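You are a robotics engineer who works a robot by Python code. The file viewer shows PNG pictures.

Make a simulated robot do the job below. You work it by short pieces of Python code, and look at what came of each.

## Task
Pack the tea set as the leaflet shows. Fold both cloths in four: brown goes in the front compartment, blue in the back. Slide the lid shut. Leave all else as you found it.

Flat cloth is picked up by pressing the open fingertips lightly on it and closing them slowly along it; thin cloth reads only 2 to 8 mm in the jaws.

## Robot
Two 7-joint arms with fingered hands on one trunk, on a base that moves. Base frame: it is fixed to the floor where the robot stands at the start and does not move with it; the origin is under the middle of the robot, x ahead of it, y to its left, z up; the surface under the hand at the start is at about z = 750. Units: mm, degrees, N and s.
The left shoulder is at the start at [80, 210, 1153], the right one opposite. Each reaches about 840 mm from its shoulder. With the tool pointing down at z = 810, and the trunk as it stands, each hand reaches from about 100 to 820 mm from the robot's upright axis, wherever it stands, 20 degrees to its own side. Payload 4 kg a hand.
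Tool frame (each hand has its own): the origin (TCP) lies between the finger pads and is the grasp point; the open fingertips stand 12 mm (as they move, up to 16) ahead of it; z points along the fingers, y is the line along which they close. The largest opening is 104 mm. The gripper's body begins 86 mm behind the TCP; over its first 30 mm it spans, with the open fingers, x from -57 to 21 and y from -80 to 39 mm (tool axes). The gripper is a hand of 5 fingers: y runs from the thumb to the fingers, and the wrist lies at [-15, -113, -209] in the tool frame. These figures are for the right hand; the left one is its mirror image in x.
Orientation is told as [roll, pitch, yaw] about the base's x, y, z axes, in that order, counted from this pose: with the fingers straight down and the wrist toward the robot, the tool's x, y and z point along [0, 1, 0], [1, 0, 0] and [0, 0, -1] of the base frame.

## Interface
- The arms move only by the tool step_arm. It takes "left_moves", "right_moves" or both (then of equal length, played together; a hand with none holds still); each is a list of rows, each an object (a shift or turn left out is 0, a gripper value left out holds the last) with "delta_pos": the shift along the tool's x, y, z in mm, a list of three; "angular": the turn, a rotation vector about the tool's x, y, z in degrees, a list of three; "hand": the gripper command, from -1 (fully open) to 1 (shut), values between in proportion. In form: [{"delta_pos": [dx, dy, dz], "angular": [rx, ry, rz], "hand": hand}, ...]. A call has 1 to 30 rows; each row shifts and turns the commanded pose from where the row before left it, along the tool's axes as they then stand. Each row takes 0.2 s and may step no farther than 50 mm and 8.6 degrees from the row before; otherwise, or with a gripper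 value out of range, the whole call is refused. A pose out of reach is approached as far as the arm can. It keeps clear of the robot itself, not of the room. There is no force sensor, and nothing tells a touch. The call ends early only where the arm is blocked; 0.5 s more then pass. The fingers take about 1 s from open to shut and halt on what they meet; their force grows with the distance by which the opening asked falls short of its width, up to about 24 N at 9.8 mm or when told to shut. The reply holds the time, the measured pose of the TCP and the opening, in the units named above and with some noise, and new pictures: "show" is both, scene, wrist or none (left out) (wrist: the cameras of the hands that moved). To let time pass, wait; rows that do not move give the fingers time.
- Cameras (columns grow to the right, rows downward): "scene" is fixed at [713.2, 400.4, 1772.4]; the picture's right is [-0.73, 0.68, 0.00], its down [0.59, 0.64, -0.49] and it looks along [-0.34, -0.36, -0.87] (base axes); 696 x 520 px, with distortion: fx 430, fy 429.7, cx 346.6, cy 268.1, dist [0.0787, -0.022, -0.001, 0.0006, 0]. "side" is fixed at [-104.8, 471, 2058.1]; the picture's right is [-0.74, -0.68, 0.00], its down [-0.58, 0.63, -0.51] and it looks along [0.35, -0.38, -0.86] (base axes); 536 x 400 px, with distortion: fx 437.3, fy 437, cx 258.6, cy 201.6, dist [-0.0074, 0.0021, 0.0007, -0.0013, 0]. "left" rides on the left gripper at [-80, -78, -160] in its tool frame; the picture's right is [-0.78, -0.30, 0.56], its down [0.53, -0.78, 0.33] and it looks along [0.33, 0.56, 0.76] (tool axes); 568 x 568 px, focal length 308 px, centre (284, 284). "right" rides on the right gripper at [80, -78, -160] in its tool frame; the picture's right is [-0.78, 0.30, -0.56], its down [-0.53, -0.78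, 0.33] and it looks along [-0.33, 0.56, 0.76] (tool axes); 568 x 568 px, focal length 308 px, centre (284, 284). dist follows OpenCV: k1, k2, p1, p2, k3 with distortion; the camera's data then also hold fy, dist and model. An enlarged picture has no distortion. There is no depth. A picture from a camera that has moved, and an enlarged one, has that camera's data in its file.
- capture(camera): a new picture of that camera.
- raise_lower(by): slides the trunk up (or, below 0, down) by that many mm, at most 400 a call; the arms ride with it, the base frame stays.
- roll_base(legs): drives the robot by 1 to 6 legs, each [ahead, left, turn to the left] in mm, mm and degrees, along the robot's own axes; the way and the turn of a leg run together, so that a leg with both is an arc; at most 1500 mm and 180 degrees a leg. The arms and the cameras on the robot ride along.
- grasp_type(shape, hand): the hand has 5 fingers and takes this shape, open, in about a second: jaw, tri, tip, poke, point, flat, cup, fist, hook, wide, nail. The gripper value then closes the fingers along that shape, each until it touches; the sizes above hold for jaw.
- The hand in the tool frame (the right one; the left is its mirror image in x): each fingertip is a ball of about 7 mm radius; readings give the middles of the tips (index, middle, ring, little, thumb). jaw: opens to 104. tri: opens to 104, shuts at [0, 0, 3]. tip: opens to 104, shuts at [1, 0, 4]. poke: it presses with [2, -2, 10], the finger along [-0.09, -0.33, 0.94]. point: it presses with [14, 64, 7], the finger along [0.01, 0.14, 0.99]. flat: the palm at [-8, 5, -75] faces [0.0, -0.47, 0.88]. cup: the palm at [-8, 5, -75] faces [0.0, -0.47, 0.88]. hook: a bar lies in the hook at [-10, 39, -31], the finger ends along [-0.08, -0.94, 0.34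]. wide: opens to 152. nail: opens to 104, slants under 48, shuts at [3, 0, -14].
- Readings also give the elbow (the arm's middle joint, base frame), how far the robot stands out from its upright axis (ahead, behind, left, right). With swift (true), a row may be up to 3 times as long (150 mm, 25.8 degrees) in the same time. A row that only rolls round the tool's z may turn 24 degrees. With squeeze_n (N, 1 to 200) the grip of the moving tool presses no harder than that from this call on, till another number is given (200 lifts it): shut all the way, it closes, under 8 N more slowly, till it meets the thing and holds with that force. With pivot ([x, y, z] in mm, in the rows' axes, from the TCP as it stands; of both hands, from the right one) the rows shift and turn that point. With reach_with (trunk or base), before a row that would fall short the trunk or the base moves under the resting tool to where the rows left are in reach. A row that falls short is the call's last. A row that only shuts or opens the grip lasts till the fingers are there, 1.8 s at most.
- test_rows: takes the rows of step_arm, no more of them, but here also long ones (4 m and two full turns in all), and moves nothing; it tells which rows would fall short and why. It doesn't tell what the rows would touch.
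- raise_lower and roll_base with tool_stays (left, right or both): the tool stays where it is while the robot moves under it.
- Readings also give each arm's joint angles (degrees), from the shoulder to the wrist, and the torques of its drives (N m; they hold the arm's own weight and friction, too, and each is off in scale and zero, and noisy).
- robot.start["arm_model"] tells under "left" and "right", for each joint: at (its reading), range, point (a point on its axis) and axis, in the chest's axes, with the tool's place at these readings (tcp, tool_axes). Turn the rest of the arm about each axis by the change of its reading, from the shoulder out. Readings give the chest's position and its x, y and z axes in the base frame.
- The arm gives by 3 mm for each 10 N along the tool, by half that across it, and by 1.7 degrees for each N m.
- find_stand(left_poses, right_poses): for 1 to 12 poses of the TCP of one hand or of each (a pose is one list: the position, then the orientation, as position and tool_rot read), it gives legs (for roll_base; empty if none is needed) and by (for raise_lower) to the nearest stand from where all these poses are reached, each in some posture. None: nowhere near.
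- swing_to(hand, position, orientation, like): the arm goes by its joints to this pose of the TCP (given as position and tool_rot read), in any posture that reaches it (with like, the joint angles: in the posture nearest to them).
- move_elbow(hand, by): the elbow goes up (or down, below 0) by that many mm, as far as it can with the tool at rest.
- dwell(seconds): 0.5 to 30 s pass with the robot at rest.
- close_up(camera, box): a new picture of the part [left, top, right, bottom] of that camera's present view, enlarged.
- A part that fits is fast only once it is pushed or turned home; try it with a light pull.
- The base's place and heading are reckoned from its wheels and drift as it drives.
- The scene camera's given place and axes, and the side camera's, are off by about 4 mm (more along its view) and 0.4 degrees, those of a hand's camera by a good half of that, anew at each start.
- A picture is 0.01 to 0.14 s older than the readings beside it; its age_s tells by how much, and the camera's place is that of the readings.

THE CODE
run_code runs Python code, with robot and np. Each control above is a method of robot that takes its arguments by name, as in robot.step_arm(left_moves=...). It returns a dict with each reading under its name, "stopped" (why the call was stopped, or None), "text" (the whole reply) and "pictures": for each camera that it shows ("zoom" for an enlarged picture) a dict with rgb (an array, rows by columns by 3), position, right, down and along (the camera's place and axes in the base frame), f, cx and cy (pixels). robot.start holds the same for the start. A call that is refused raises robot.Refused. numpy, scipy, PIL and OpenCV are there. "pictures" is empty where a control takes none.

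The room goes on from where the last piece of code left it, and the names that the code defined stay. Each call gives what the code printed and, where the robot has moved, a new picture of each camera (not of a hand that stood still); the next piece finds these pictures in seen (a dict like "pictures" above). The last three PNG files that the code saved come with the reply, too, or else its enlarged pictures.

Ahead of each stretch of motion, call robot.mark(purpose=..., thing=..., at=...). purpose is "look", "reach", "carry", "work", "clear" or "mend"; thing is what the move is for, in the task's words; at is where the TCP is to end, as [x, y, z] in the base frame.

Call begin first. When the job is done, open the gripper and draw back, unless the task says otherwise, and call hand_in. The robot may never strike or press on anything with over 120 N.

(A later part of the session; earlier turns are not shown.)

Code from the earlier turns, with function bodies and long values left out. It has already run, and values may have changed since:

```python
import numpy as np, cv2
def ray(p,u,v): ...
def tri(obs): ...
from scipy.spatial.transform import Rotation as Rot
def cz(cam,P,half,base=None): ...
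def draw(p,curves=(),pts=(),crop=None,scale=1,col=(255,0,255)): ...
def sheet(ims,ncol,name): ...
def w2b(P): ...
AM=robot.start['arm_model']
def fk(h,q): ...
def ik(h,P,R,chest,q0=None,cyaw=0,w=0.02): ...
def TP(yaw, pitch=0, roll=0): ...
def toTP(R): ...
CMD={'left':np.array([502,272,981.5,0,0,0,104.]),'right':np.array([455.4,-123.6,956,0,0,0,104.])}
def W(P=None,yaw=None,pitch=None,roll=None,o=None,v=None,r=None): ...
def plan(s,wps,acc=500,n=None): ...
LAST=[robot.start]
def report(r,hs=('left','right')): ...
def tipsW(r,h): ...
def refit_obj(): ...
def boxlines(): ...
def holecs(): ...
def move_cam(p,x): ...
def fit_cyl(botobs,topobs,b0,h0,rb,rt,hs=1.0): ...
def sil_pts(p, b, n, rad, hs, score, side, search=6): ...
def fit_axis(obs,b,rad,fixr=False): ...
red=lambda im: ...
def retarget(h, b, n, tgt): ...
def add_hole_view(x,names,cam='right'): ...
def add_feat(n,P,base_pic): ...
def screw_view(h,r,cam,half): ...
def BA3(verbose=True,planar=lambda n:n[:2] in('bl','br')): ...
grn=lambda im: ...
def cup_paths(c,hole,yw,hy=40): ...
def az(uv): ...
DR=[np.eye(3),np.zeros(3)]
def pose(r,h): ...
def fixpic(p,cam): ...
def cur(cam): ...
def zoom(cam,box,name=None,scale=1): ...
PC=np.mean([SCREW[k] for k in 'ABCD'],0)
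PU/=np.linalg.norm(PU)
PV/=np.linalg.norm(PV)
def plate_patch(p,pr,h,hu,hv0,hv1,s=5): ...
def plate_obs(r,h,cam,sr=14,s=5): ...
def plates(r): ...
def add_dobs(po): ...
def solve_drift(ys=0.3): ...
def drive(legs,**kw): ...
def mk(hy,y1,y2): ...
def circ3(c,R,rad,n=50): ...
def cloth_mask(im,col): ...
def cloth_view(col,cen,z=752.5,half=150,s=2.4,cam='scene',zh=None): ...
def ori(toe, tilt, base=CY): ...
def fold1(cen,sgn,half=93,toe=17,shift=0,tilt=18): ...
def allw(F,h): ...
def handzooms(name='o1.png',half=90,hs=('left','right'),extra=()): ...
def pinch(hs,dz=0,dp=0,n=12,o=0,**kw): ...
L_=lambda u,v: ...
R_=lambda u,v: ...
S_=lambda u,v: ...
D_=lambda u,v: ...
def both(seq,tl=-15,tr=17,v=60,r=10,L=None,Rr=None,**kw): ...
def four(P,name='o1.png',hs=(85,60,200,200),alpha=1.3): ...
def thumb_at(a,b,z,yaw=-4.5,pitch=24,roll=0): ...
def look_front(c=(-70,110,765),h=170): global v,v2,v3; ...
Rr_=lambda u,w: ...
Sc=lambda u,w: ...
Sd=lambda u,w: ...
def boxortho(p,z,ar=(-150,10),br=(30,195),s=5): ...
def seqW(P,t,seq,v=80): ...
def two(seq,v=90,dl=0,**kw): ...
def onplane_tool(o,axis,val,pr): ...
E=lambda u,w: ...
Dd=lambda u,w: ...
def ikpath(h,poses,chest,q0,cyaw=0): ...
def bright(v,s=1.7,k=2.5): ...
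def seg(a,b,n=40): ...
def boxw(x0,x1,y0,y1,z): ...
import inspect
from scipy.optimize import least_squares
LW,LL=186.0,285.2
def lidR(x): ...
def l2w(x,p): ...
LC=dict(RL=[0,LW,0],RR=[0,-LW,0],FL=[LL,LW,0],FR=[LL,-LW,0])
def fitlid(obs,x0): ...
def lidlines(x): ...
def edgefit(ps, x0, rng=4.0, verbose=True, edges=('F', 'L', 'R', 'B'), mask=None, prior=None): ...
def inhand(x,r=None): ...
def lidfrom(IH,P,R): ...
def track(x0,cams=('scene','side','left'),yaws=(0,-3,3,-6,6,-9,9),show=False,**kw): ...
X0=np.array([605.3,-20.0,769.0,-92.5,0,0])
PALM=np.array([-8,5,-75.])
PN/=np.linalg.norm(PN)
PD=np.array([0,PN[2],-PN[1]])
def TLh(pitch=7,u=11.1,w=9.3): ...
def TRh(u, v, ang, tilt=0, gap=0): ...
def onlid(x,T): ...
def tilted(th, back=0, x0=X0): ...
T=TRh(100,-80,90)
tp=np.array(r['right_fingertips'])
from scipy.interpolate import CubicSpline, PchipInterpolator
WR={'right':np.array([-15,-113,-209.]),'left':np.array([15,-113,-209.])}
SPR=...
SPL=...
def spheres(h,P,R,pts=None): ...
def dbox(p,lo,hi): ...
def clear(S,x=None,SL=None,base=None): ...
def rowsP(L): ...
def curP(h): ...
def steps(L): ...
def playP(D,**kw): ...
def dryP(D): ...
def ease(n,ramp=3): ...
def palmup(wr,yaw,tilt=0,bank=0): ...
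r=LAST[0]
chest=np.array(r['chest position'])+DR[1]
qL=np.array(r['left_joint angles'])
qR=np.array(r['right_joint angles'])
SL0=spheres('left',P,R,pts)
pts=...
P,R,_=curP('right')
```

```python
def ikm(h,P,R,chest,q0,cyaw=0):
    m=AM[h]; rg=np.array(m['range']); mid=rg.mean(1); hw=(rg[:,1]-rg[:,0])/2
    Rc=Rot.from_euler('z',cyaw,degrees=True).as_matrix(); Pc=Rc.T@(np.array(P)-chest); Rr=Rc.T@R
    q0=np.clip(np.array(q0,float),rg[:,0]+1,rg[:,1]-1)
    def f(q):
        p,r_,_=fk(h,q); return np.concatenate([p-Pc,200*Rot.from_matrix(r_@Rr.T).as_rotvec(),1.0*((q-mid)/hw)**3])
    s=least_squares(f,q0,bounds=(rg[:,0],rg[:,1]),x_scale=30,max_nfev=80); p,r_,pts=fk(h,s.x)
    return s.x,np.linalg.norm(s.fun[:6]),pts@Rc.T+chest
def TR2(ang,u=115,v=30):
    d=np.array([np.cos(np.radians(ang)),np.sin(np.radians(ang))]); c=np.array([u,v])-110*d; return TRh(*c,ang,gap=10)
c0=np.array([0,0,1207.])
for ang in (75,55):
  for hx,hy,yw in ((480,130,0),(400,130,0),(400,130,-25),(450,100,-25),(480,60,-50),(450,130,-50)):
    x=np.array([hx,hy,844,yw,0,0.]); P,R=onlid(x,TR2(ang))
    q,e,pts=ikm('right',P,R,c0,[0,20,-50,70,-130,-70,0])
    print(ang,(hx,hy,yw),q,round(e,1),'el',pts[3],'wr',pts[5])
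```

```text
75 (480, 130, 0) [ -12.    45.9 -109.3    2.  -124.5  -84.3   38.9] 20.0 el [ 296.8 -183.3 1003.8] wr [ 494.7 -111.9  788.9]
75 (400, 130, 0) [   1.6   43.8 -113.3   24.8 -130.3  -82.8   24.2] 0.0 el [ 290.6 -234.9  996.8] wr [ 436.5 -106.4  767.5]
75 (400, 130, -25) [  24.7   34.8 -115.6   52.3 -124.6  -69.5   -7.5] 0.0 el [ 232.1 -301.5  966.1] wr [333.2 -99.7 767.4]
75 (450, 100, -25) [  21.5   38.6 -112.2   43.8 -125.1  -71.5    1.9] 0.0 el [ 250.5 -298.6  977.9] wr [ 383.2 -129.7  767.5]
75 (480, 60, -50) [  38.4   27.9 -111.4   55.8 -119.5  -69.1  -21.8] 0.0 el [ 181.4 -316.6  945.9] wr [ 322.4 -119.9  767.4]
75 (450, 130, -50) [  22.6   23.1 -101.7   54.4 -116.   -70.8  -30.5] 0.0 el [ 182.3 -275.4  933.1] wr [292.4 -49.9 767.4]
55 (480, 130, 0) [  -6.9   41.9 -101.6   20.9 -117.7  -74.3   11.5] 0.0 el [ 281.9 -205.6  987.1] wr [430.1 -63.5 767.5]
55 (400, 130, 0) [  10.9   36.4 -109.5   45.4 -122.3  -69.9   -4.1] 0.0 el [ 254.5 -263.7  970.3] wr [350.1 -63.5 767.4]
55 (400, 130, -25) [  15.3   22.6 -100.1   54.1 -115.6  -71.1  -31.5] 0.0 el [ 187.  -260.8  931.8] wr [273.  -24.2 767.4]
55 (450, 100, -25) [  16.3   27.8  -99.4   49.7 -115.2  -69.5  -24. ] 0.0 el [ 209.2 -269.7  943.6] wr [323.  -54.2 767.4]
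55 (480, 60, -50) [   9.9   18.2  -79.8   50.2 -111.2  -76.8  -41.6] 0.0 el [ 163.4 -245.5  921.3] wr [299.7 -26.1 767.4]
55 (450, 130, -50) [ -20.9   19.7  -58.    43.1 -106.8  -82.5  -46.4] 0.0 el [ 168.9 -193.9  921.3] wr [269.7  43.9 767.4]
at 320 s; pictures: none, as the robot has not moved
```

```python
def fkw(h,q,chest):
    p,R,pts=fk(h,q); return p+chest,R,pts+chest
Ppre,Rpre=palmup([255,-165,840],50,0,12)
qpre,e,pts=ikm('right',Ppre,Rpre,chest,[0,20,-50,70,-130,-70,0]); print(qpre,e,pts[3],clear(spheres('right',Ppre,Rpre,pts),X0,SL0,chest))
for t in np.linspace(0,1,11):
    q=qR+(qpre-qR)*t; P,R,pts=fkw('right',q,chest)
    print(round(t,1),'wr',pts[5],'tip',P+R@[-11,104,-19],'el',pts[3],clear(spheres('right',P,R,pts),X0,SL0,chest))
```

```text
[ -86.1  -25.4   24.2   88.9 -151.1  -50.5   -4.6] 0.00738523216052192 [ 114.5 -410.   944.3] {'table': 39, 'box': 51, 'lid': 62, 'left': 52, 'col': 178}
0.0 wr [ 316.  -595.4 1081. ] tip [ 552.2 -607.8  915.1] el [  85.8 -439.4  966.5] {'table': 155, 'box': 53, 'lid': 288, 'left': 303, 'col': 330}
0.1 wr [ 389.8 -534.4 1065.9] tip [ 616.5 -565.6  889.8] el [ 140.7 -415.4  946.9] {'table': 129, 'box': 42, 'lid': 232, 'left': 303, 'col': 315}
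0.2 wr [ 440.8 -458.3 1045. ] tip [ 658.8 -511.3  863. ] el [ 175.1 -375.7  931. ] {'table': 99, 'box': 28, 'lid': 167, 'left': 303, 'col': 287}
0.3 wr [ 466.  -374.8 1018.8] tip [ 677.3 -451.7  837.5] el [ 185.6 -331.8  919.1] {'table': 70, 'box': 11, 'lid': 100, 'left': 262, 'col': 251}
0.4 wr [ 464.7 -292.6  988.8] tip [ 675.6 -393.   819. ] el [ 174.2 -294.6  911.2] {'table': 46, 'box': -12, 'lid': 42, 'left': 206, 'col': 212}
0.5 wr [ 439.4 -221.   956.6] tip [ 661.7 -337.4  813.7] el [ 147.4 -273.1  907.3] {'table': 29, 'box': 27, 'lid': 11, 'left': 181, 'col': 181}
0.6 wr [ 396.4 -168.1  924.4] tip [ 642.9 -280.9  824.5] el [ 114.9 -272.3  907.4] {'table': 29, 'box': 69, 'lid': 11, 'left': 171, 'col': 170}
0.7 wr [ 345.7 -138.8  894.5] tip [ 620.6 -214.8  848.8] el [  87.5 -292.1  911.3] {'table': 20, 'box': 83, 'lid': 16, 'left': 138, 'col': 169}
0.8 wr [ 298.6 -133.3  869. ] tip [ 587.3 -133.9  877.8] el [  74.8 -327.8  918.9] {'table': 22, 'box': 85, 'lid': 31, 'left': 69, 'col': 169}
0.9 wr [ 266.1 -145.7  850.2] tip [531.7 -43.6 899.5] el [  83.1 -370.6  930. ] {'table': 38, 'box': 73, 'lid': 43, 'left': 53, 'col': 172}
1.0 wr [ 254.8 -165.4  840. ] tip [449.   38.9 903.1] el [ 114.5 -410.   944.3] {'table': 39, 'box': 51, 'lid': 62, 'left': 52, 'col': 178}
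at 320 s; pictures: none, as the robot has not moved
```

```python
def toPU(P,R):
    Rb=R@TP(0,-np.degrees(np.arctan2(0.47,0.88)),180).T; y,p,b=Rot.from_matrix(Rb).as_euler('ZYX',degrees=True)
    return np.array([*(P+R@WR['right']),y,-p,b if b>-90 else b+360])
def pupath(K,n,ramp=3):
    K=np.array(K,float); S=lambda k:palmup(k[:3],*k[3:])
    d=[0]
    for a,b in zip(K[:-1],K[1:]):
        (Pa,Ra),(Pb,Rb)=S(a),S(b); d.append(d[-1]+max(np.linalg.norm(Pb-Pa),5.5*Rot.from_matrix(Ra.T@Rb).magnitude()*57.3))
    f=PchipInterpolator(np.array(d)/d[-1],K)
    return [(*S(f(t)),104) for t in ease(n,ramp)]
def checkR(L,q,xs=None,SL=None,ch=None,every=2,cyaw=0):
    ch=chest if ch is None else ch
    for i,(P,R,_) in enumerate(L):
        q,e,pts=ik('right',P,R,ch,q,cyaw=cyaw)
        if i%every==0 or i==len(L)-1:
            x=xs[i] if isinstance(xs,list) else xs
            print(i,q.round(),round(e,1),'tip',(P+R@[-11,104,-19]).round(),'el',pts[3].round(),clear(spheres('right',P,R,pts),x,SL,ch))
    return q
K0=toPU(*curP('right')[:2]); print(K0)
KS=[K0,[325,-440,1060,-8,-15,138],[305,-270,980,4,-5,78],[268,-185,890,28,0,34],[245,-170,842,48,0,15]]
R1=pupath(KS,27); print(steps(R1)); q1_=checkR(R1,qR,X0,SL0,every=3)
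print(dryP({'right':R1}))
TH=30; XT=tilted(TH,back=24); PL,RL_=onlid(XT,TLh()); q,e,pts=ik('left',PL,RL_,chest,qL); SLT=spheres('left',PL,RL_,pts)
def TR3(ang,gap,u=112,v=25):
    d=np.array([np.cos(np.radians(ang)),np.sin(np.radians(ang))]); c=np.array([u,v])-108*d; return TRh(*c,ang,gap=gap)
KU=toPU(*onlid(XT,TR3(68,32))); print(KU)
R2=pupath([KS[-1],[300,-85,832,18,-5,24],KU],14); print(steps(R2)); q2_=checkR(R2,q1_,XT,SLT,every=1)
```

```text
[ 317.9 -594.8 1080.    -4.3  -22.1  180. ]
(27, np.float64(37.2), np.float64(7.7))
0 [ 99.  39. -58.  89.  56. -72. -32.] 0.0 tip [ 553. -608.  914.] el [  86. -440.  966.] {'table': 153, 'box': 51, 'lid': 288, 'left': 303, 'col': 330}
3 [102.  33. -63.  99.  44. -67. -34.] 0.0 tip [ 561. -581.  920.] el [  82. -412.  950.] {'table': 158, 'box': 56, 'lid': 260, 'left': 303, 'col': 303}
6 [107.  17. -71. 111.  21. -61. -47.] 0.0 tip [ 572. -530.  933.] el [  90. -340.  919.] {'table': 132, 'box': 55, 'lid': 207, 'left': 303, 'col': 232}
9 [102. -10. -63. 117.   7. -48. -82.] 0.0 tip [ 581. -475.  949.] el [ 127. -203.  913.] {'table': 112, 'box': 51, 'lid': 163, 'left': 290, 'col': 109}
12 [  79.  -23.  -46.  119.    9.  -26. -110.] 0.0 tip [ 588. -403.  959.] el [  94. -140.  937.] {'table': 132, 'box': 30, 'lid': 129, 'left': 252, 'col': 38}
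15 [  52.  -27.  -33.  116.    8.   -4. -124.] 0.0 tip [ 590. -323.  965.] el [  32. -155.  946.] {'table': 110, 'box': 11, 'lid': 105, 'left': 272, 'col': 47}
18 [  33.  -28.  -28.  111.   -2.   15. -130.] 0.0 tip [ 580. -229.  964.] el [  -6. -187.  952.] {'table': 96, 'box': 18, 'lid': 89, 'left': 189, 'col': 86}
21 [  20.  -29.  -26.  103.  -14.   32. -135.] 0.0 tip [ 550. -122.  951.] el [ -22. -218.  953.] {'table': 84, 'box': 47, 'lid': 78, 'left': 106, 'col': 105}
24 [   9.  -28.  -23.   95.  -27.   45. -139.] 0.0 tip [496. -26. 923.] el [ -23. -249.  950.] {'table': 63, 'box': 82, 'lid': 69, 'left': 62, 'col': 115}
27 [   3.  -27.  -21.   90.  -34.   52. -140.] 0.0 tip [448.  25. 904.] el [ -20. -266.  948.] {'table': 41, 'box': 104, 'lid': 65, 'left': 58, 'col': 123}
27 rows: every row is in reach
[379.3  20.9 824.5 -21.8 -10.8  28.2]
(14, np.float64(23.9), np.float64(6.4))
0 [   3.  -27.  -21.   90.  -34.   52. -140.] 0.0 tip [448.  25. 904.] el [ -20. -266.  948.] {'table': 41, 'box': 104, 'lid': -11, 'left': 102, 'col': 123}
1 [   4.  -26.  -22.   90.  -33.   51. -141.] 0.0 tip [456.  24. 902.] el [ -18. -263.  947.] {'table': 40, 'box': 105, 'lid': -13, 'left': 103, 'col': 120}
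2 [   8.  -25.  -26.   89.  -30.   49. -144.] 0.0 tip [474.  20. 897.] el [ -12. -255.  943.] {'table': 39, 'box': 109, 'lid': -15, 'left': 108, 'col': 113}
3 [  15.  -24.  -33.   86.  -24.   46. -150.] 0.0 tip [501.  13. 890.] el [  -2. -241.  939.] {'table': 37, 'box': 115, 'lid': -17, 'left': 88, 'col': 102}
4 [  24.  -23.  -42.   83.  -18.   44. -156.] 0.0 tip [529.   3. 882.] el [   8. -224.  937.] {'table': 35, 'box': 122, 'lid': -23, 'left': 70, 'col': 90}
5 [  36.  -23.  -51.   80.  -13.   43. -163.] 0.0 tip [553.  -8. 875.] el [  18. -203.  936.] {'table': 33, 'box': 130, 'lid': -18, 'left': 57, 'col': 76}
6 [  48.  -25.  -60.   77.  -10.   43. -168.] 0.0 tip [574. -22. 867.] el [  29. -177.  939.] {'table': 31, 'box': 138, 'lid': -14, 'left': 48, 'col': 54}
7 [  59.  -28.  -66.   73.  -10.   45. -172.] 0.0 tip [593. -36. 861.] el [  40. -146.  947.] {'table': 29, 'box': 146, 'lid': -15, 'left': 43, 'col': 32}
8 [  71.  -35.  -67.   69.  -17.   48. -172.] 0.0 tip [607. -50. 854.] el [  56. -103.  966.] {'table': 27, 'box': 156, 'lid': -10, 'left': 41, 'col': -6}
9 [  80.  -42.  -64.   65.  -25.   53. -172.] 0.0 tip [619. -66. 848.] el [ 79. -65. 990.] {'table': 23, 'box': 166, 'lid': -5, 'left': 35, 'col': -28}
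10 [  89.  -49.  -59.   60.  -34.   59. -172.] 0.0 tip [627. -81. 842.] el [ 112.  -33. 1018.] {'table': 20, 'box': 178, 'lid': 0, 'left': 35, 'col': 6}
11 [  99.  -56.  -49.   55.  -45.   67. -172.] 0.0 tip [632. -95. 836.] el [ 157.  -10. 1051.] {'table': 17, 'box': 191, 'lid': 5, 'left': 33, 'col': 56}
12 [ 107.  -61.  -39.   52.  -56.   75. -172.] 3.2 tip [ 633. -107.  831.] el [ 199.   -3. 1077.] {'table': 15, 'box': 197, 'lid': 8, 'left': 33, 'col': 98}
13 [ 107.  -62.  -38.   52.  -55.   75. -172.] 11.7 tip [ 633. -115.  828.] el [ 200.   -1. 1081.] {'table': 14, 'box': 194, 'lid': 10, 'left': 35, 'col': 99}
14 [ 107.  -62.  -38.   53.  -54.   75. -172.] 15.3 tip [ 632. -117.  827.] el [ 200.   -1. 1083.] {'table': 14, 'box': 193, 'lid': 11, 'left': 36, 'col': 100}
at 320 s; pictures: scene, side
```

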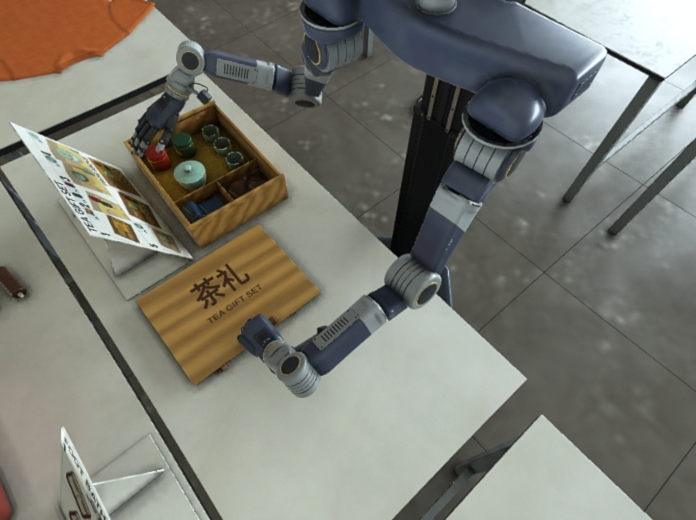

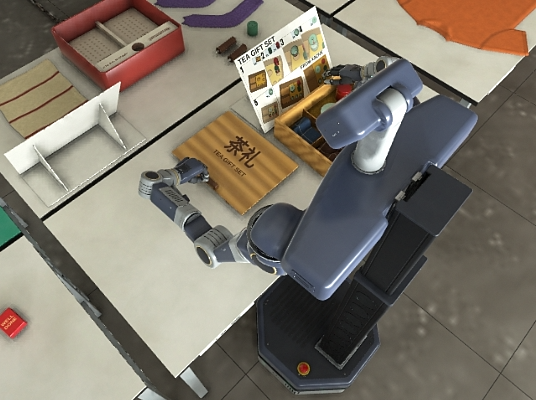

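```python
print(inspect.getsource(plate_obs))
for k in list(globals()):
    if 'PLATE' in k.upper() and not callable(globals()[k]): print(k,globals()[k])
P,R=pose(LAST[0],'right'); AX=np.array([0,0.605,0.796]); AX/=np.linalg.norm(AX); DO=np.array([0,AX[2],-AX[1]])
def hp(al,do,si=0): return WR['right']+al*AX+do*DO+np.array([si,0,0])
ring=lambda al,rad:np.array([hp(al,rad*np.cos(t),rad*np.sin(t)) for t in np.linspace(0,2*np.pi,50)])
vs={c:cz(c,P+R@hp(130,20),h) for c,h in (('scene',75),('side',55))}
cv=[P+c@R.T for c in (ring(80,36),ring(45,38),seg(hp(0,0),hp(290,0),30),seg(hp(80,36),hp(284,61),30))]
sheet([cv2.convertScaleAbs(draw(v,cv,[P+R@WR['right']],scale=1.4),alpha=1.3) for v in vs.values()],2,'o1.png')
```

```text
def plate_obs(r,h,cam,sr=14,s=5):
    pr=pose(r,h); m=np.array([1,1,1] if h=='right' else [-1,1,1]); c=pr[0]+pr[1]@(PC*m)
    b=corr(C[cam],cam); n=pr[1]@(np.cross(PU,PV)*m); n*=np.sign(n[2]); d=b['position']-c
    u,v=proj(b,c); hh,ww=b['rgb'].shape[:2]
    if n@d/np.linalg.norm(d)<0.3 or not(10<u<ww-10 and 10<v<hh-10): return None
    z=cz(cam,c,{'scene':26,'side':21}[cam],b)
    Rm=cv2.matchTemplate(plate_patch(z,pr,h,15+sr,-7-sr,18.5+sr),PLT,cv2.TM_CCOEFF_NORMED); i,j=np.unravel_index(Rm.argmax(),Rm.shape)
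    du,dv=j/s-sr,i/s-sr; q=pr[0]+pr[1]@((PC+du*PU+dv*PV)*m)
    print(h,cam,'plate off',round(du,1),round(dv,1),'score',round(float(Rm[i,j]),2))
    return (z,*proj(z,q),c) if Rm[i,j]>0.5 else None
at 320 s; pictures: o1.png
```

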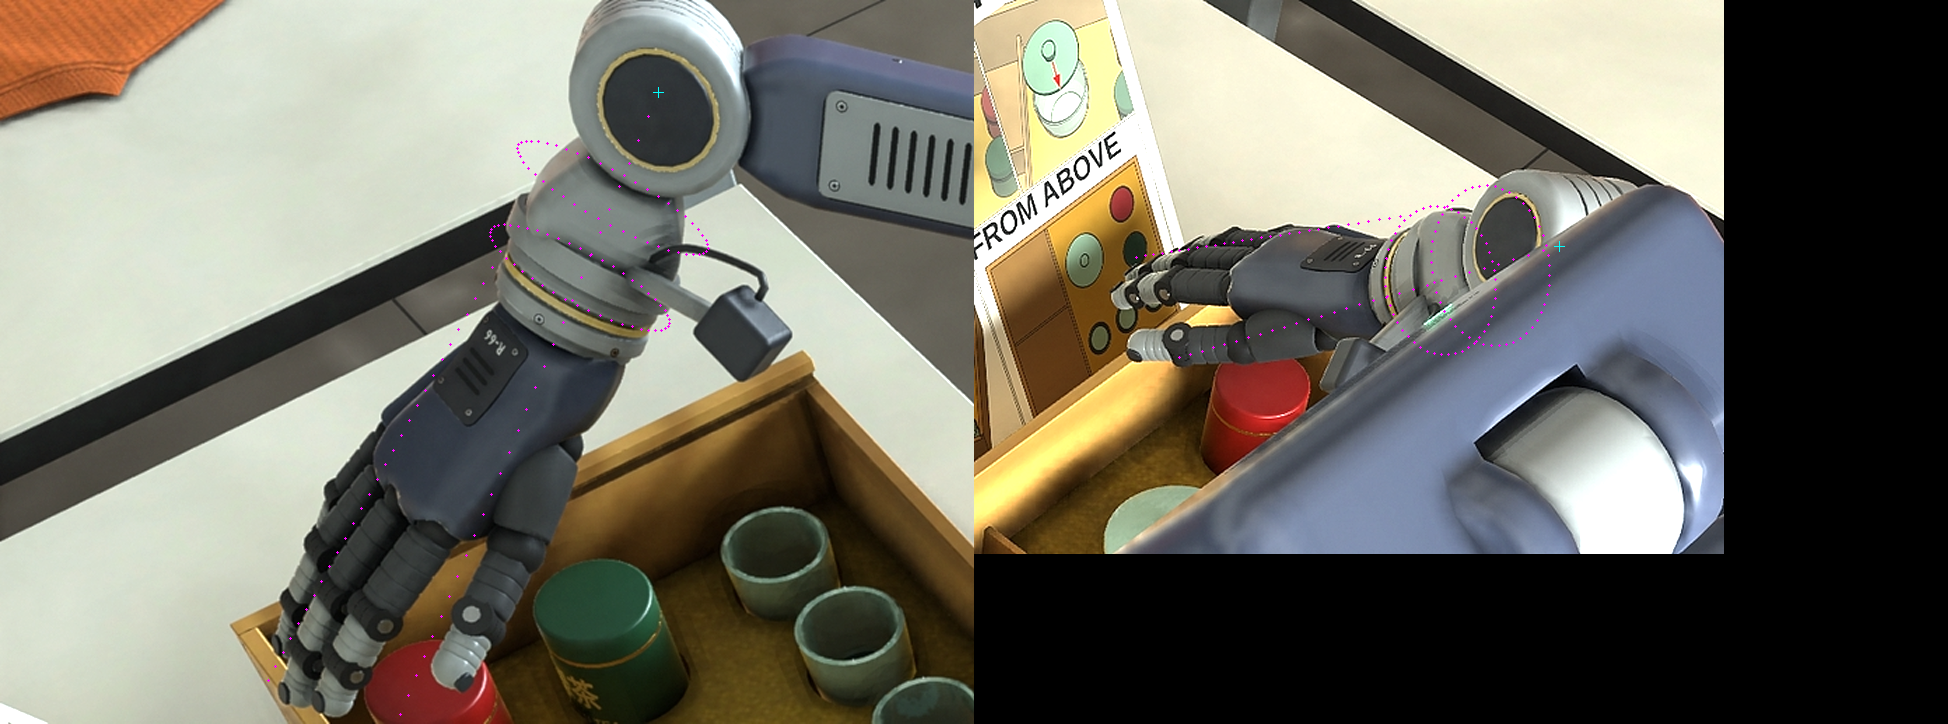

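```python
def adS(pt): d=np.array(pt)-WR['right']; return np.array([d@AX,d@DO,d[0]]).round(1)
print('plate',PC,adS(PC),PU,PV)
def on_toolx(p,u,v,xs):
    d=ray(p,u,v); d=d[1] if isinstance(d,tuple) else d
    o=R.T@(p['position']-P); dd=R.T@d; return o+dd*(xs-o[0])/dd[0]
s=1.4
for nm,(u,v),xs in (('idxPIP',(386,625),18.5),('idxDIP',(356,678),18.5),('midDIP',(312,668),-2.5),('midPIP',(338,612),-2)):
    print(nm,adS(on_toolx(vs['scene'],u/s,v/s,xs)))
for nm,a,b in (('idxPIP',(386,625),(1165,293)),('idxDIP',(356,678),(1134,292)),('thumbIP',(472,613),(1180,335))):
    Q=tri([(vs['scene'],a[0]/s,a[1]/s),(vs['side'],(b[0]-974)/s,b[1]/s)]); Q=Q[0] if isinstance(Q,tuple) else Q
    print(nm,adS(R.T@(Q-P)))
print([adS(t) for t in LAST[0]['right_fingertips']])
```

```text
plate [ -13.3  -13.1 -124.8] [127.5  28.6   1.7] [ 1. -0. -0.] [-0.   0.8  0.6]
idxPIP [231.5  43.9  33.5]
idxDIP [257.8  47.4  33.5]
midDIP [268.3  52.9  12.5]
midPIP [240.5  51.7  13. ]
idxPIP [230.   45.8  36. ]
idxDIP [255.7  50.2  35.2]
thumbIP [205.9  28.1  58.1]
[array([274.1,  50.3,  25.7]), array([284.6,  51.4,   4.4]), array([276.1,  50.3, -16.9]), array([252.6,  34.9, -40.7]), array([231.9,  33.1,  61.4])]
at 320 s; pictures: none, as the robot has not moved
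```

```python
SPR[0]=(WR['right'],50); SPR[1]=(hp(60,0),37); SPR[2]=(hp(105,0),35); SPR[6]=([80,-78,-160],27)
SPR[7:13]=[([46,54,-45],8),([32,25,-65],12),([-56,68,-30],8),([-32,94,-20],8),([-11,101,-15],8),([11,93,-21],8)]
def checkR(L,q,xs=None,SL=None,ch=None,every=2,cyaw=0):
    ch=chest if ch is None else ch
    for i,(P,R,_) in enumerate(L):
        q,e,pts=ikm('right',P,R,ch,q,cyaw=cyaw)
        if i%every==0 or i==len(L)-1:
            x=xs[i] if isinstance(xs,list) else xs; sl=SL[i] if isinstance(SL,dict) else SL
            print(i,q.round(),round(e,1),'tip',(P+R@[-11,104,-19]).round(),'el',pts[3].round(),clear(spheres('right',P,R,pts),x,sl,ch))
    return q
KS=[K0,[325,-430,1060,-18,-20,135],[305,-250,985,-12,-12,75],[272,-165,895,18,-10,40],[245,-165,842,48,-14,26]]
R1=pupath(KS,28); print(steps(R1)); q1_=checkR(R1,qR,X0,SL0,every=3)
TH=34; XT=tilted(TH,back=26); PL,RL_=onlid(XT,TLh()); q,e,pts=ik('left',PL,RL_,chest,qL); SLT=spheres('left',PL,RL_,pts); print(XT,q)
KU=toPU(*onlid(XT,TR3(72,28,u=118,v=30))); print(KU)
R2=pupath([KS[-1],[305,-85,832,14,-15,29],KU],14); print(steps(R2)); q2_=checkR(R2,q1_,XT,SLT,every=2)
# level and turn, lid-rigid
TRc=TR3(72,14,u=118,v=30); TL=TLh()
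def lidpath(K,n,piv=(110,0,0),ramp=3):
    K=np.array(K,float); piv=np.array(piv,float); C=np.array([[*l2w(k,piv),*k[3:]] for k in K]); d=[0]
    for a,b in zip(K[:-1],K[1:]):
        d.append(d[-1]+max(np.linalg.norm(l2w(a,piv)-l2w(b,piv)),5.5*57.3*Rot.from_matrix(lidR(a).T@lidR(b)).magnitude()))
    f=PchipInterpolator(np.array(d)/d[-1],C); out=[]
    for t in ease(n,ramp):
        c=f(t); out.append(np.array([*(c[:3]-lidR(c)@piv),*c[3:]]))
    return out
XLv=np.array([595,0,935,-88,0,0.]); XE=np.array([470,70,945,-4.5,0,0.])
LP=lidpath([XT,XLv,[530,75,945,-48,0,0],XE],28)
L3=[(*onlid(x,TL),0) for x in LP]; R3=[(*onlid(x,TRc),104) for x in LP]; print(steps(L3),steps(R3))
SLs={}; q=np.array([-11,66,-34,47,40,-101,-54.])
for i,(P,R,_) in enumerate(L3):
    q,e,pts=ikm('left',P,R,chest,q); SLs[i]=spheres('left',P,R,pts)
    if i%4==0: print('L',i,q.round(),round(e,1),{k:l2w(LP[i],v).round().tolist() for k,v in LC.items() if k[0]=='F'})
q3_=checkR(R3,q2_,LP,SLs,every=4)
Lt=[(*onlid(tilted(t,back=26*t/TH),TL),0) for t in (0,11,22,TH)]
fullR=[R1[i] for i in (0,4,7,10,13,16,19,22,25,28)]+[R1[-1]]*3+[R2[i] for i in (3,5,7,9,11,14)]+[R3[i] for i in (0,4,7,10,13,16,19,22,25,28)]
fullL=[curP('left')]+[Lt[0]]*9+Lt[1:]+[Lt[-1]]*6+[L3[i] for i in (0,4,7,10,13,16,19,22,25,28)]
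print(dryP({'left':fullL,'right':fullR}))
```

```text
(28, np.float64(39.9), np.float64(8.1))
0 [ 68.  27.  -9.  89.  38. -87. -46.] 0.0 tip [ 553. -608.  914.] el [ 175. -376.  931.] {'table': 122, 'box': 48, 'lid': 236, 'left': 303, 'col': 287}
3 [ 50.  19.   6.  99.  24. -82. -53.] 0.0 tip [ 553. -595.  913.] el [ 185. -325.  918.] {'table': 108, 'box': 47, 'lid': 210, 'left': 303, 'col': 244}
6 [ 27.   6.  18. 111.   6. -67. -57.] 0.0 tip [ 547. -562.  916.] el [ 149. -267.  907.] {'table': 101, 'box': 40, 'lid': 206, 'left': 304, 'col': 176}
9 [ 20.  -5.  10. 118. -13. -53. -56.] 0.0 tip [ 550. -508.  925.] el [  90. -246.  910.] {'table': 125, 'box': 34, 'lid': 163, 'left': 304, 'col': 139}
12 [ 19. -15.  -4. 120. -42. -41. -49.] 0.0 tip [ 557. -444.  937.] el [  41. -236.  923.] {'table': 133, 'box': 31, 'lid': 135, 'left': 303, 'col': 126}
15 [ -1. -20.  -2. 117. -75. -41. -34.] 0.0 tip [ 563. -376.  940.] el [  10. -269.  933.] {'table': 114, 'box': 16, 'lid': 118, 'left': 304, 'col': 157}
18 [-32. -22.   7. 110. -92. -50. -29.] 0.0 tip [ 571. -277.  927.] el [  21. -331.  936.] {'table': 95, 'box': 26, 'lid': 103, 'left': 222, 'col': 185}
21 [ -50.  -21.   10.  102. -106.  -47.  -26.] 0.0 tip [ 565. -151.  902.] el [  48. -361.  935.] {'table': 73, 'box': 57, 'lid': 80, 'left': 101, 'col': 180}
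24 [ -65.  -23.   15.   95. -122.  -42.  -17.] 0.0 tip [528. -56. 869.] el [  70. -387.  940.] {'table': 53, 'box': 73, 'lid': 60, 'left': 53, 'col': 179}
27 [ -77.  -25.   19.   91. -135.  -38.   -7.] 0.0 tip [468.  20. 833.] el [  95. -405.  944.] {'table': 35, 'box': 63, 'lid': 45, 'left': 83, 'col': 170}
28 [ -79.  -25.   19.   90. -136.  -38.   -6.] 0.0 tip [461.  26. 829.] el [  98. -407.  944.] {'table': 33, 'box': 62, 'lid': 42, 'left': 87, 'col': 169}
[604.2 -45.  927.8 -92.5 -34.    0. ] [ -10.    65.   -33.8   48.3   40.3 -100.7  -54.9]
[376.2  -3.9 834.7 -17.6 -10.   32.7]
(14, np.float64(20.2), np.float64(6.0))
0 [ -79.  -25.   19.   90. -136.  -38.   -6.] 0.0 tip [461.  26. 829.] el [  98. -407.  944.] {'table': 33, 'box': 62, 'lid': 21, 'left': 156, 'col': 169}
2 [ -75.  -22.   18.   88. -134.  -38.  -10.] 0.0 tip [483.  18. 825.] el [  93. -391.  937.] {'table': 30, 'box': 67, 'lid': 17, 'left': 151, 'col': 171}
4 [ -66.  -15.   14.   84. -127.  -40.  -19.] 0.0 tip [530.  -5. 818.] el [  88. -352.  923.] {'table': 24, 'box': 81, 'lid': 18, 'left': 125, 'col': 166}
6 [ -54.   -8.    7.   79. -120.  -46.  -27.] 0.0 tip [571. -33. 814.] el [  95. -314.  913.] {'table': 19, 'box': 90, 'lid': 8, 'left': 104, 'col': 155}
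8 [ -34.   -1.  -12.   73. -113.  -55.  -33.] 0.0 tip [602. -63. 813.] el [ 113. -284.  908.] {'table': 17, 'box': 98, 'lid': 7, 'left': 80, 'col': 148}
10 [ -12.    8.  -42.   66. -100.  -71.  -37.] 0.0 tip [624. -92. 820.] el [ 160. -274.  908.] {'table': 16, 'box': 77, 'lid': 9, 'left': 57, 'col': 166}
12 [ -40.   14.  -10.   58. -102.  -79.  -37.] 0.0 tip [ 635. -118.  832.] el [ 174. -235.  911.] {'table': 17, 'box': 88, 'lid': 9, 'left': 40, 'col': 154}
14 [ -46.   17.   -2.   54. -103.  -83.  -36.] 0.0 tip [ 637. -127.  838.] el [ 180. -218.  915.] {'table': 18, 'box': 96, 'lid': 7, 'left': 34, 'col': 150}
(28, np.float64(14.1), np.float64(6.3)) (28, np.float64(15.1), np.float64(6.3))
L 0 [ -0.  77. -71.  48.  75. -88. -47.] 0.0 {'FL': [780.0, -289.0, 768.0], 'FR': [408.0, -273.0, 768.0]}
L 4 [ 15.  75. -74.  59.  91. -78. -52.] 0.0 {'FL': [780.0, -305.0, 851.0], 'FR': [408.0, -294.0, 851.0]}
L 8 [ 27.  67. -68.  66.  96. -75. -59.] 0.0 {'FL': [789.0, -285.0, 932.0], 'FR': [417.0, -293.0, 932.0]}
L 12 [ 38.  64. -71.  80.  91. -70. -46.] 0.0 {'FL': [821.0, -206.0, 941.0], 'FR': [458.0, -289.0, 941.0]}
L 16 [ 54.  60. -77. 100.  74. -64. -17.] 0.0 {'FL': [856.0, -57.0, 945.0], 'FR': [553.0, -271.0, 945.0]}
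L 20 [ 61.  58. -83. 114.  54. -65.  12.] 0.0 {'FL': [852.0, 66.0, 945.0], 'FR': [635.0, -237.0, 945.0]}
L 24 [ 60.  66. -94. 124.  35. -70.  49.] 0.0 {'FL': [812.0, 173.0, 945.0], 'FR': [703.0, -183.0, 945.0]}
L 28 [ 51.  74. -99. 128.  29. -80.  76.] 0.0 {'FL': [769.0, 233.0, 945.0], 'FR': [740.0, -138.0, 945.0]}
0 [ -44.   15.   -3.   58. -103.  -82.  -38.] 0.0 tip [ 637. -135.  850.] el [ 175. -226.  913.] {'table': 30, 'box': 94, 'lid': -6, 'left': 23, 'col': 151}
4 [ -33.   14.  -17.   61. -109.  -81.  -53.] 0.0 tip [ 635. -135.  883.] el [ 179. -242.  912.] {'table': 45, 'box': 80, 'lid': -6, 'left': 23, 'col': 163}
8 [ -10.   13.  -46.   65. -110.  -79.  -67.] 0.0 tip [ 635. -120.  918.] el [ 191. -270.  913.] {'table': 51, 'box': 58, 'lid': -6, 'left': 23, 'col': 186}
12 [   8.   14.  -69.   70. -109.  -71.  -64.] 0.0 tip [637. -75. 926.] el [ 197. -294.  915.] {'table': 59, 'box': 46, 'lid': -6, 'left': 23, 'col': 197}
16 [  29.   24.  -97.   74. -109.  -59.  -50.] 0.0 tip [637.  -6. 929.] el [ 230. -344.  934.] {'table': 63, 'box': 22, 'lid': -6, 'left': 23, 'col': 239}
20 [  31.   36. -107.   73. -113.  -55.  -29.] 0.0 tip [628.  42. 930.] el [ 279. -376.  970.] {'table': 63, 'box': 39, 'lid': -6, 'left': 23, 'col': 290}
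24 [  27.   48. -113.   67. -120.  -57.   -6.] 0.0 tip [607.  79. 930.] el [ 329. -384. 1013.] {'table': 63, 'box': 56, 'lid': -6, 'left': 23, 'col': 340}
28 [  22.   54. -117.   60. -126.  -63.   10.] 0.0 tip [589.  97. 930.] el [ 356. -374. 1039.] {'table': 63, 'box': 69, 'lid': -6, 'left': 23, 'col': 369}
28 rows: right hand would fall short: row 25 (row 25: joint 5 at its end (1 is at the shoulder); short by 9.0 mm and 6.0 degrees; the last pose is in reach with the trunk moved by -50.0 mm; with reach_with the robot looks for a place from which the rows are in reach)
at 320 s; pictures: scene, side
```

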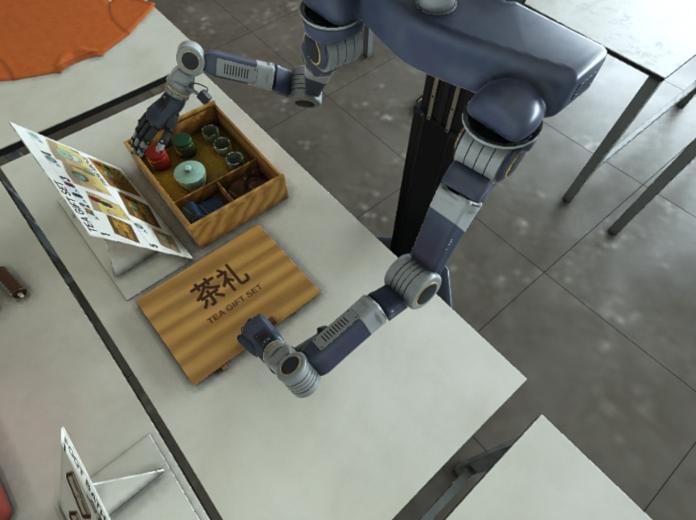

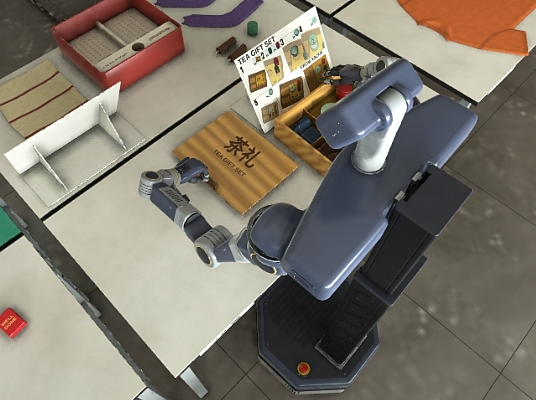

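```python
KS=[K0,[325,-430,1075,-18,-20,137],[305,-250,1008,-12,-12,77],[272,-165,905,18,-10,41],[245,-165,846,48,-14,26]]
R1=pupath(KS,29); print(steps(R1))
Q=plan(CMD['left'],[W([604.8,-27,799],yaw=-92.5,pitch=9,o=36),W([604.8,-31.6,792],pitch=7,o=34),W([604.8,-31.6,778.0],o=32,v=25)],500,29)
L1=[(q[:3],TP(*q[3:6]),q[6]) for q in Q]
SL1={}; q=qL
for i,(P,R,_) in enumerate(L1):
    q,e,pts=ik('left',P,R,chest,q); SL1[i]=spheres('left',P,R,pts)
checkR(R1,qR,X0,SL1,every=4)
t=dryP({'left':L1,'right':R1}); print(t)
assert 'every row' in t and steps(R1)[2]<8.6
robot.mark(purpose='mend',thing='lid',at=[604.8,-31.6,778])
r=playP({'left':L1,'right':R1},squeeze_n=8)
print(tipsW(r,'left')); tp=np.array(r['right_fingertips']); print('normal',(tp-PALM)@PN,'along',(tp-PALM)@PD)
vs=four([605,-32,778],hs=(70,50,60,284))
```

```text
(29, np.float64(38.0), np.float64(7.8))
0 [ 68.  27.  -9.  89.  38. -87. -46.] 0.0 tip [ 553. -608.  914.] el [ 175. -376.  931.] {'table': 122, 'box': 48, 'lid': 236, 'left': 303, 'col': 287}
4 [ 44.  15.  10. 105.  18. -78. -53.] 0.0 tip [ 551. -584.  918.] el [ 178. -304.  913.] {'table': 103, 'box': 50, 'lid': 212, 'left': 303, 'col': 223}
8 [ 13.   1.  23. 119.  -5. -63. -57.] 0.0 tip [ 548. -526.  938.] el [ 121. -255.  907.] {'table': 109, 'box': 52, 'lid': 192, 'left': 304, 'col': 155}
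12 [ 22. -12.  -6. 123. -36. -46. -54.] 0.0 tip [ 556. -447.  956.] el [  54. -236.  919.] {'table': 151, 'box': 55, 'lid': 155, 'left': 303, 'col': 126}
16 [ -2. -20.  -4. 120. -74. -43. -39.] 0.0 tip [ 563. -361.  959.] el [  12. -271.  932.] {'table': 131, 'box': 35, 'lid': 134, 'left': 304, 'col': 157}
20 [-39. -21.   7. 109. -96. -48. -31.] 0.0 tip [ 572. -216.  930.] el [  32. -344.  935.] {'table': 98, 'box': 45, 'lid': 104, 'left': 163, 'col': 181}
24 [ -60.  -23.   14.   99. -116.  -42.  -21.] 0.0 tip [541. -81. 887.] el [  61. -380.  939.] {'table': 66, 'box': 72, 'lid': 71, 'left': 57, 'col': 179}
28 [ -77.  -25.   18.   92. -135.  -38.   -8.] 0.0 tip [467.  20. 837.] el [  94. -406.  944.] {'table': 39, 'box': 64, 'lid': 49, 'left': 80, 'col': 170}
29 [ -78.  -26.   19.   91. -136.  -37.   -7.] 0.0 tip [461.  26. 833.] el [  97. -408.  945.] {'table': 37, 'box': 63, 'lid': 46, 'left': 83, 'col': 169}
29 rows: every row is in reach
left P [605.6 -29.9 775.8] ypr [-92.4   7.2  -0.1] err [ 0.8  1.7 -2.2] [-0.2  0.1  0.1] open 32.7 q [2.4, 45.1, -20.9, 40.8, 59.2, -79.7, -87.9] el [329.7, 173.3, 984.4]
right P [445.6 -49.9 908.5] ypr [  63.7  -38.6 -146.8] err [ 1.2 -0.3  2.5] [0.1 0.1 0.2] open 0.0 q [74.8, -52.5, -28.5, 91.8, -102.3, 82.8, -109.6] el [57.7, -24.7, 1040.1]
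t 326.5 chest [51.9, -53.4, 1208.6] base [52.5, -52.8, -0.4] stopped None
[[595.9 -53.8 774.3]
 [613.6 -54.4 774.1]
 [631.4 -16.9 829. ]
 [641.7 -16.  836.7]
 [607.4  -6.  769.2]]
normal [ 0.5  0.8  2.1  1.1 -0.7] along [104.6 115.  105.6  80.9  58.9]
at 326 s; pictures: scene, right, left, side, o1.png
```

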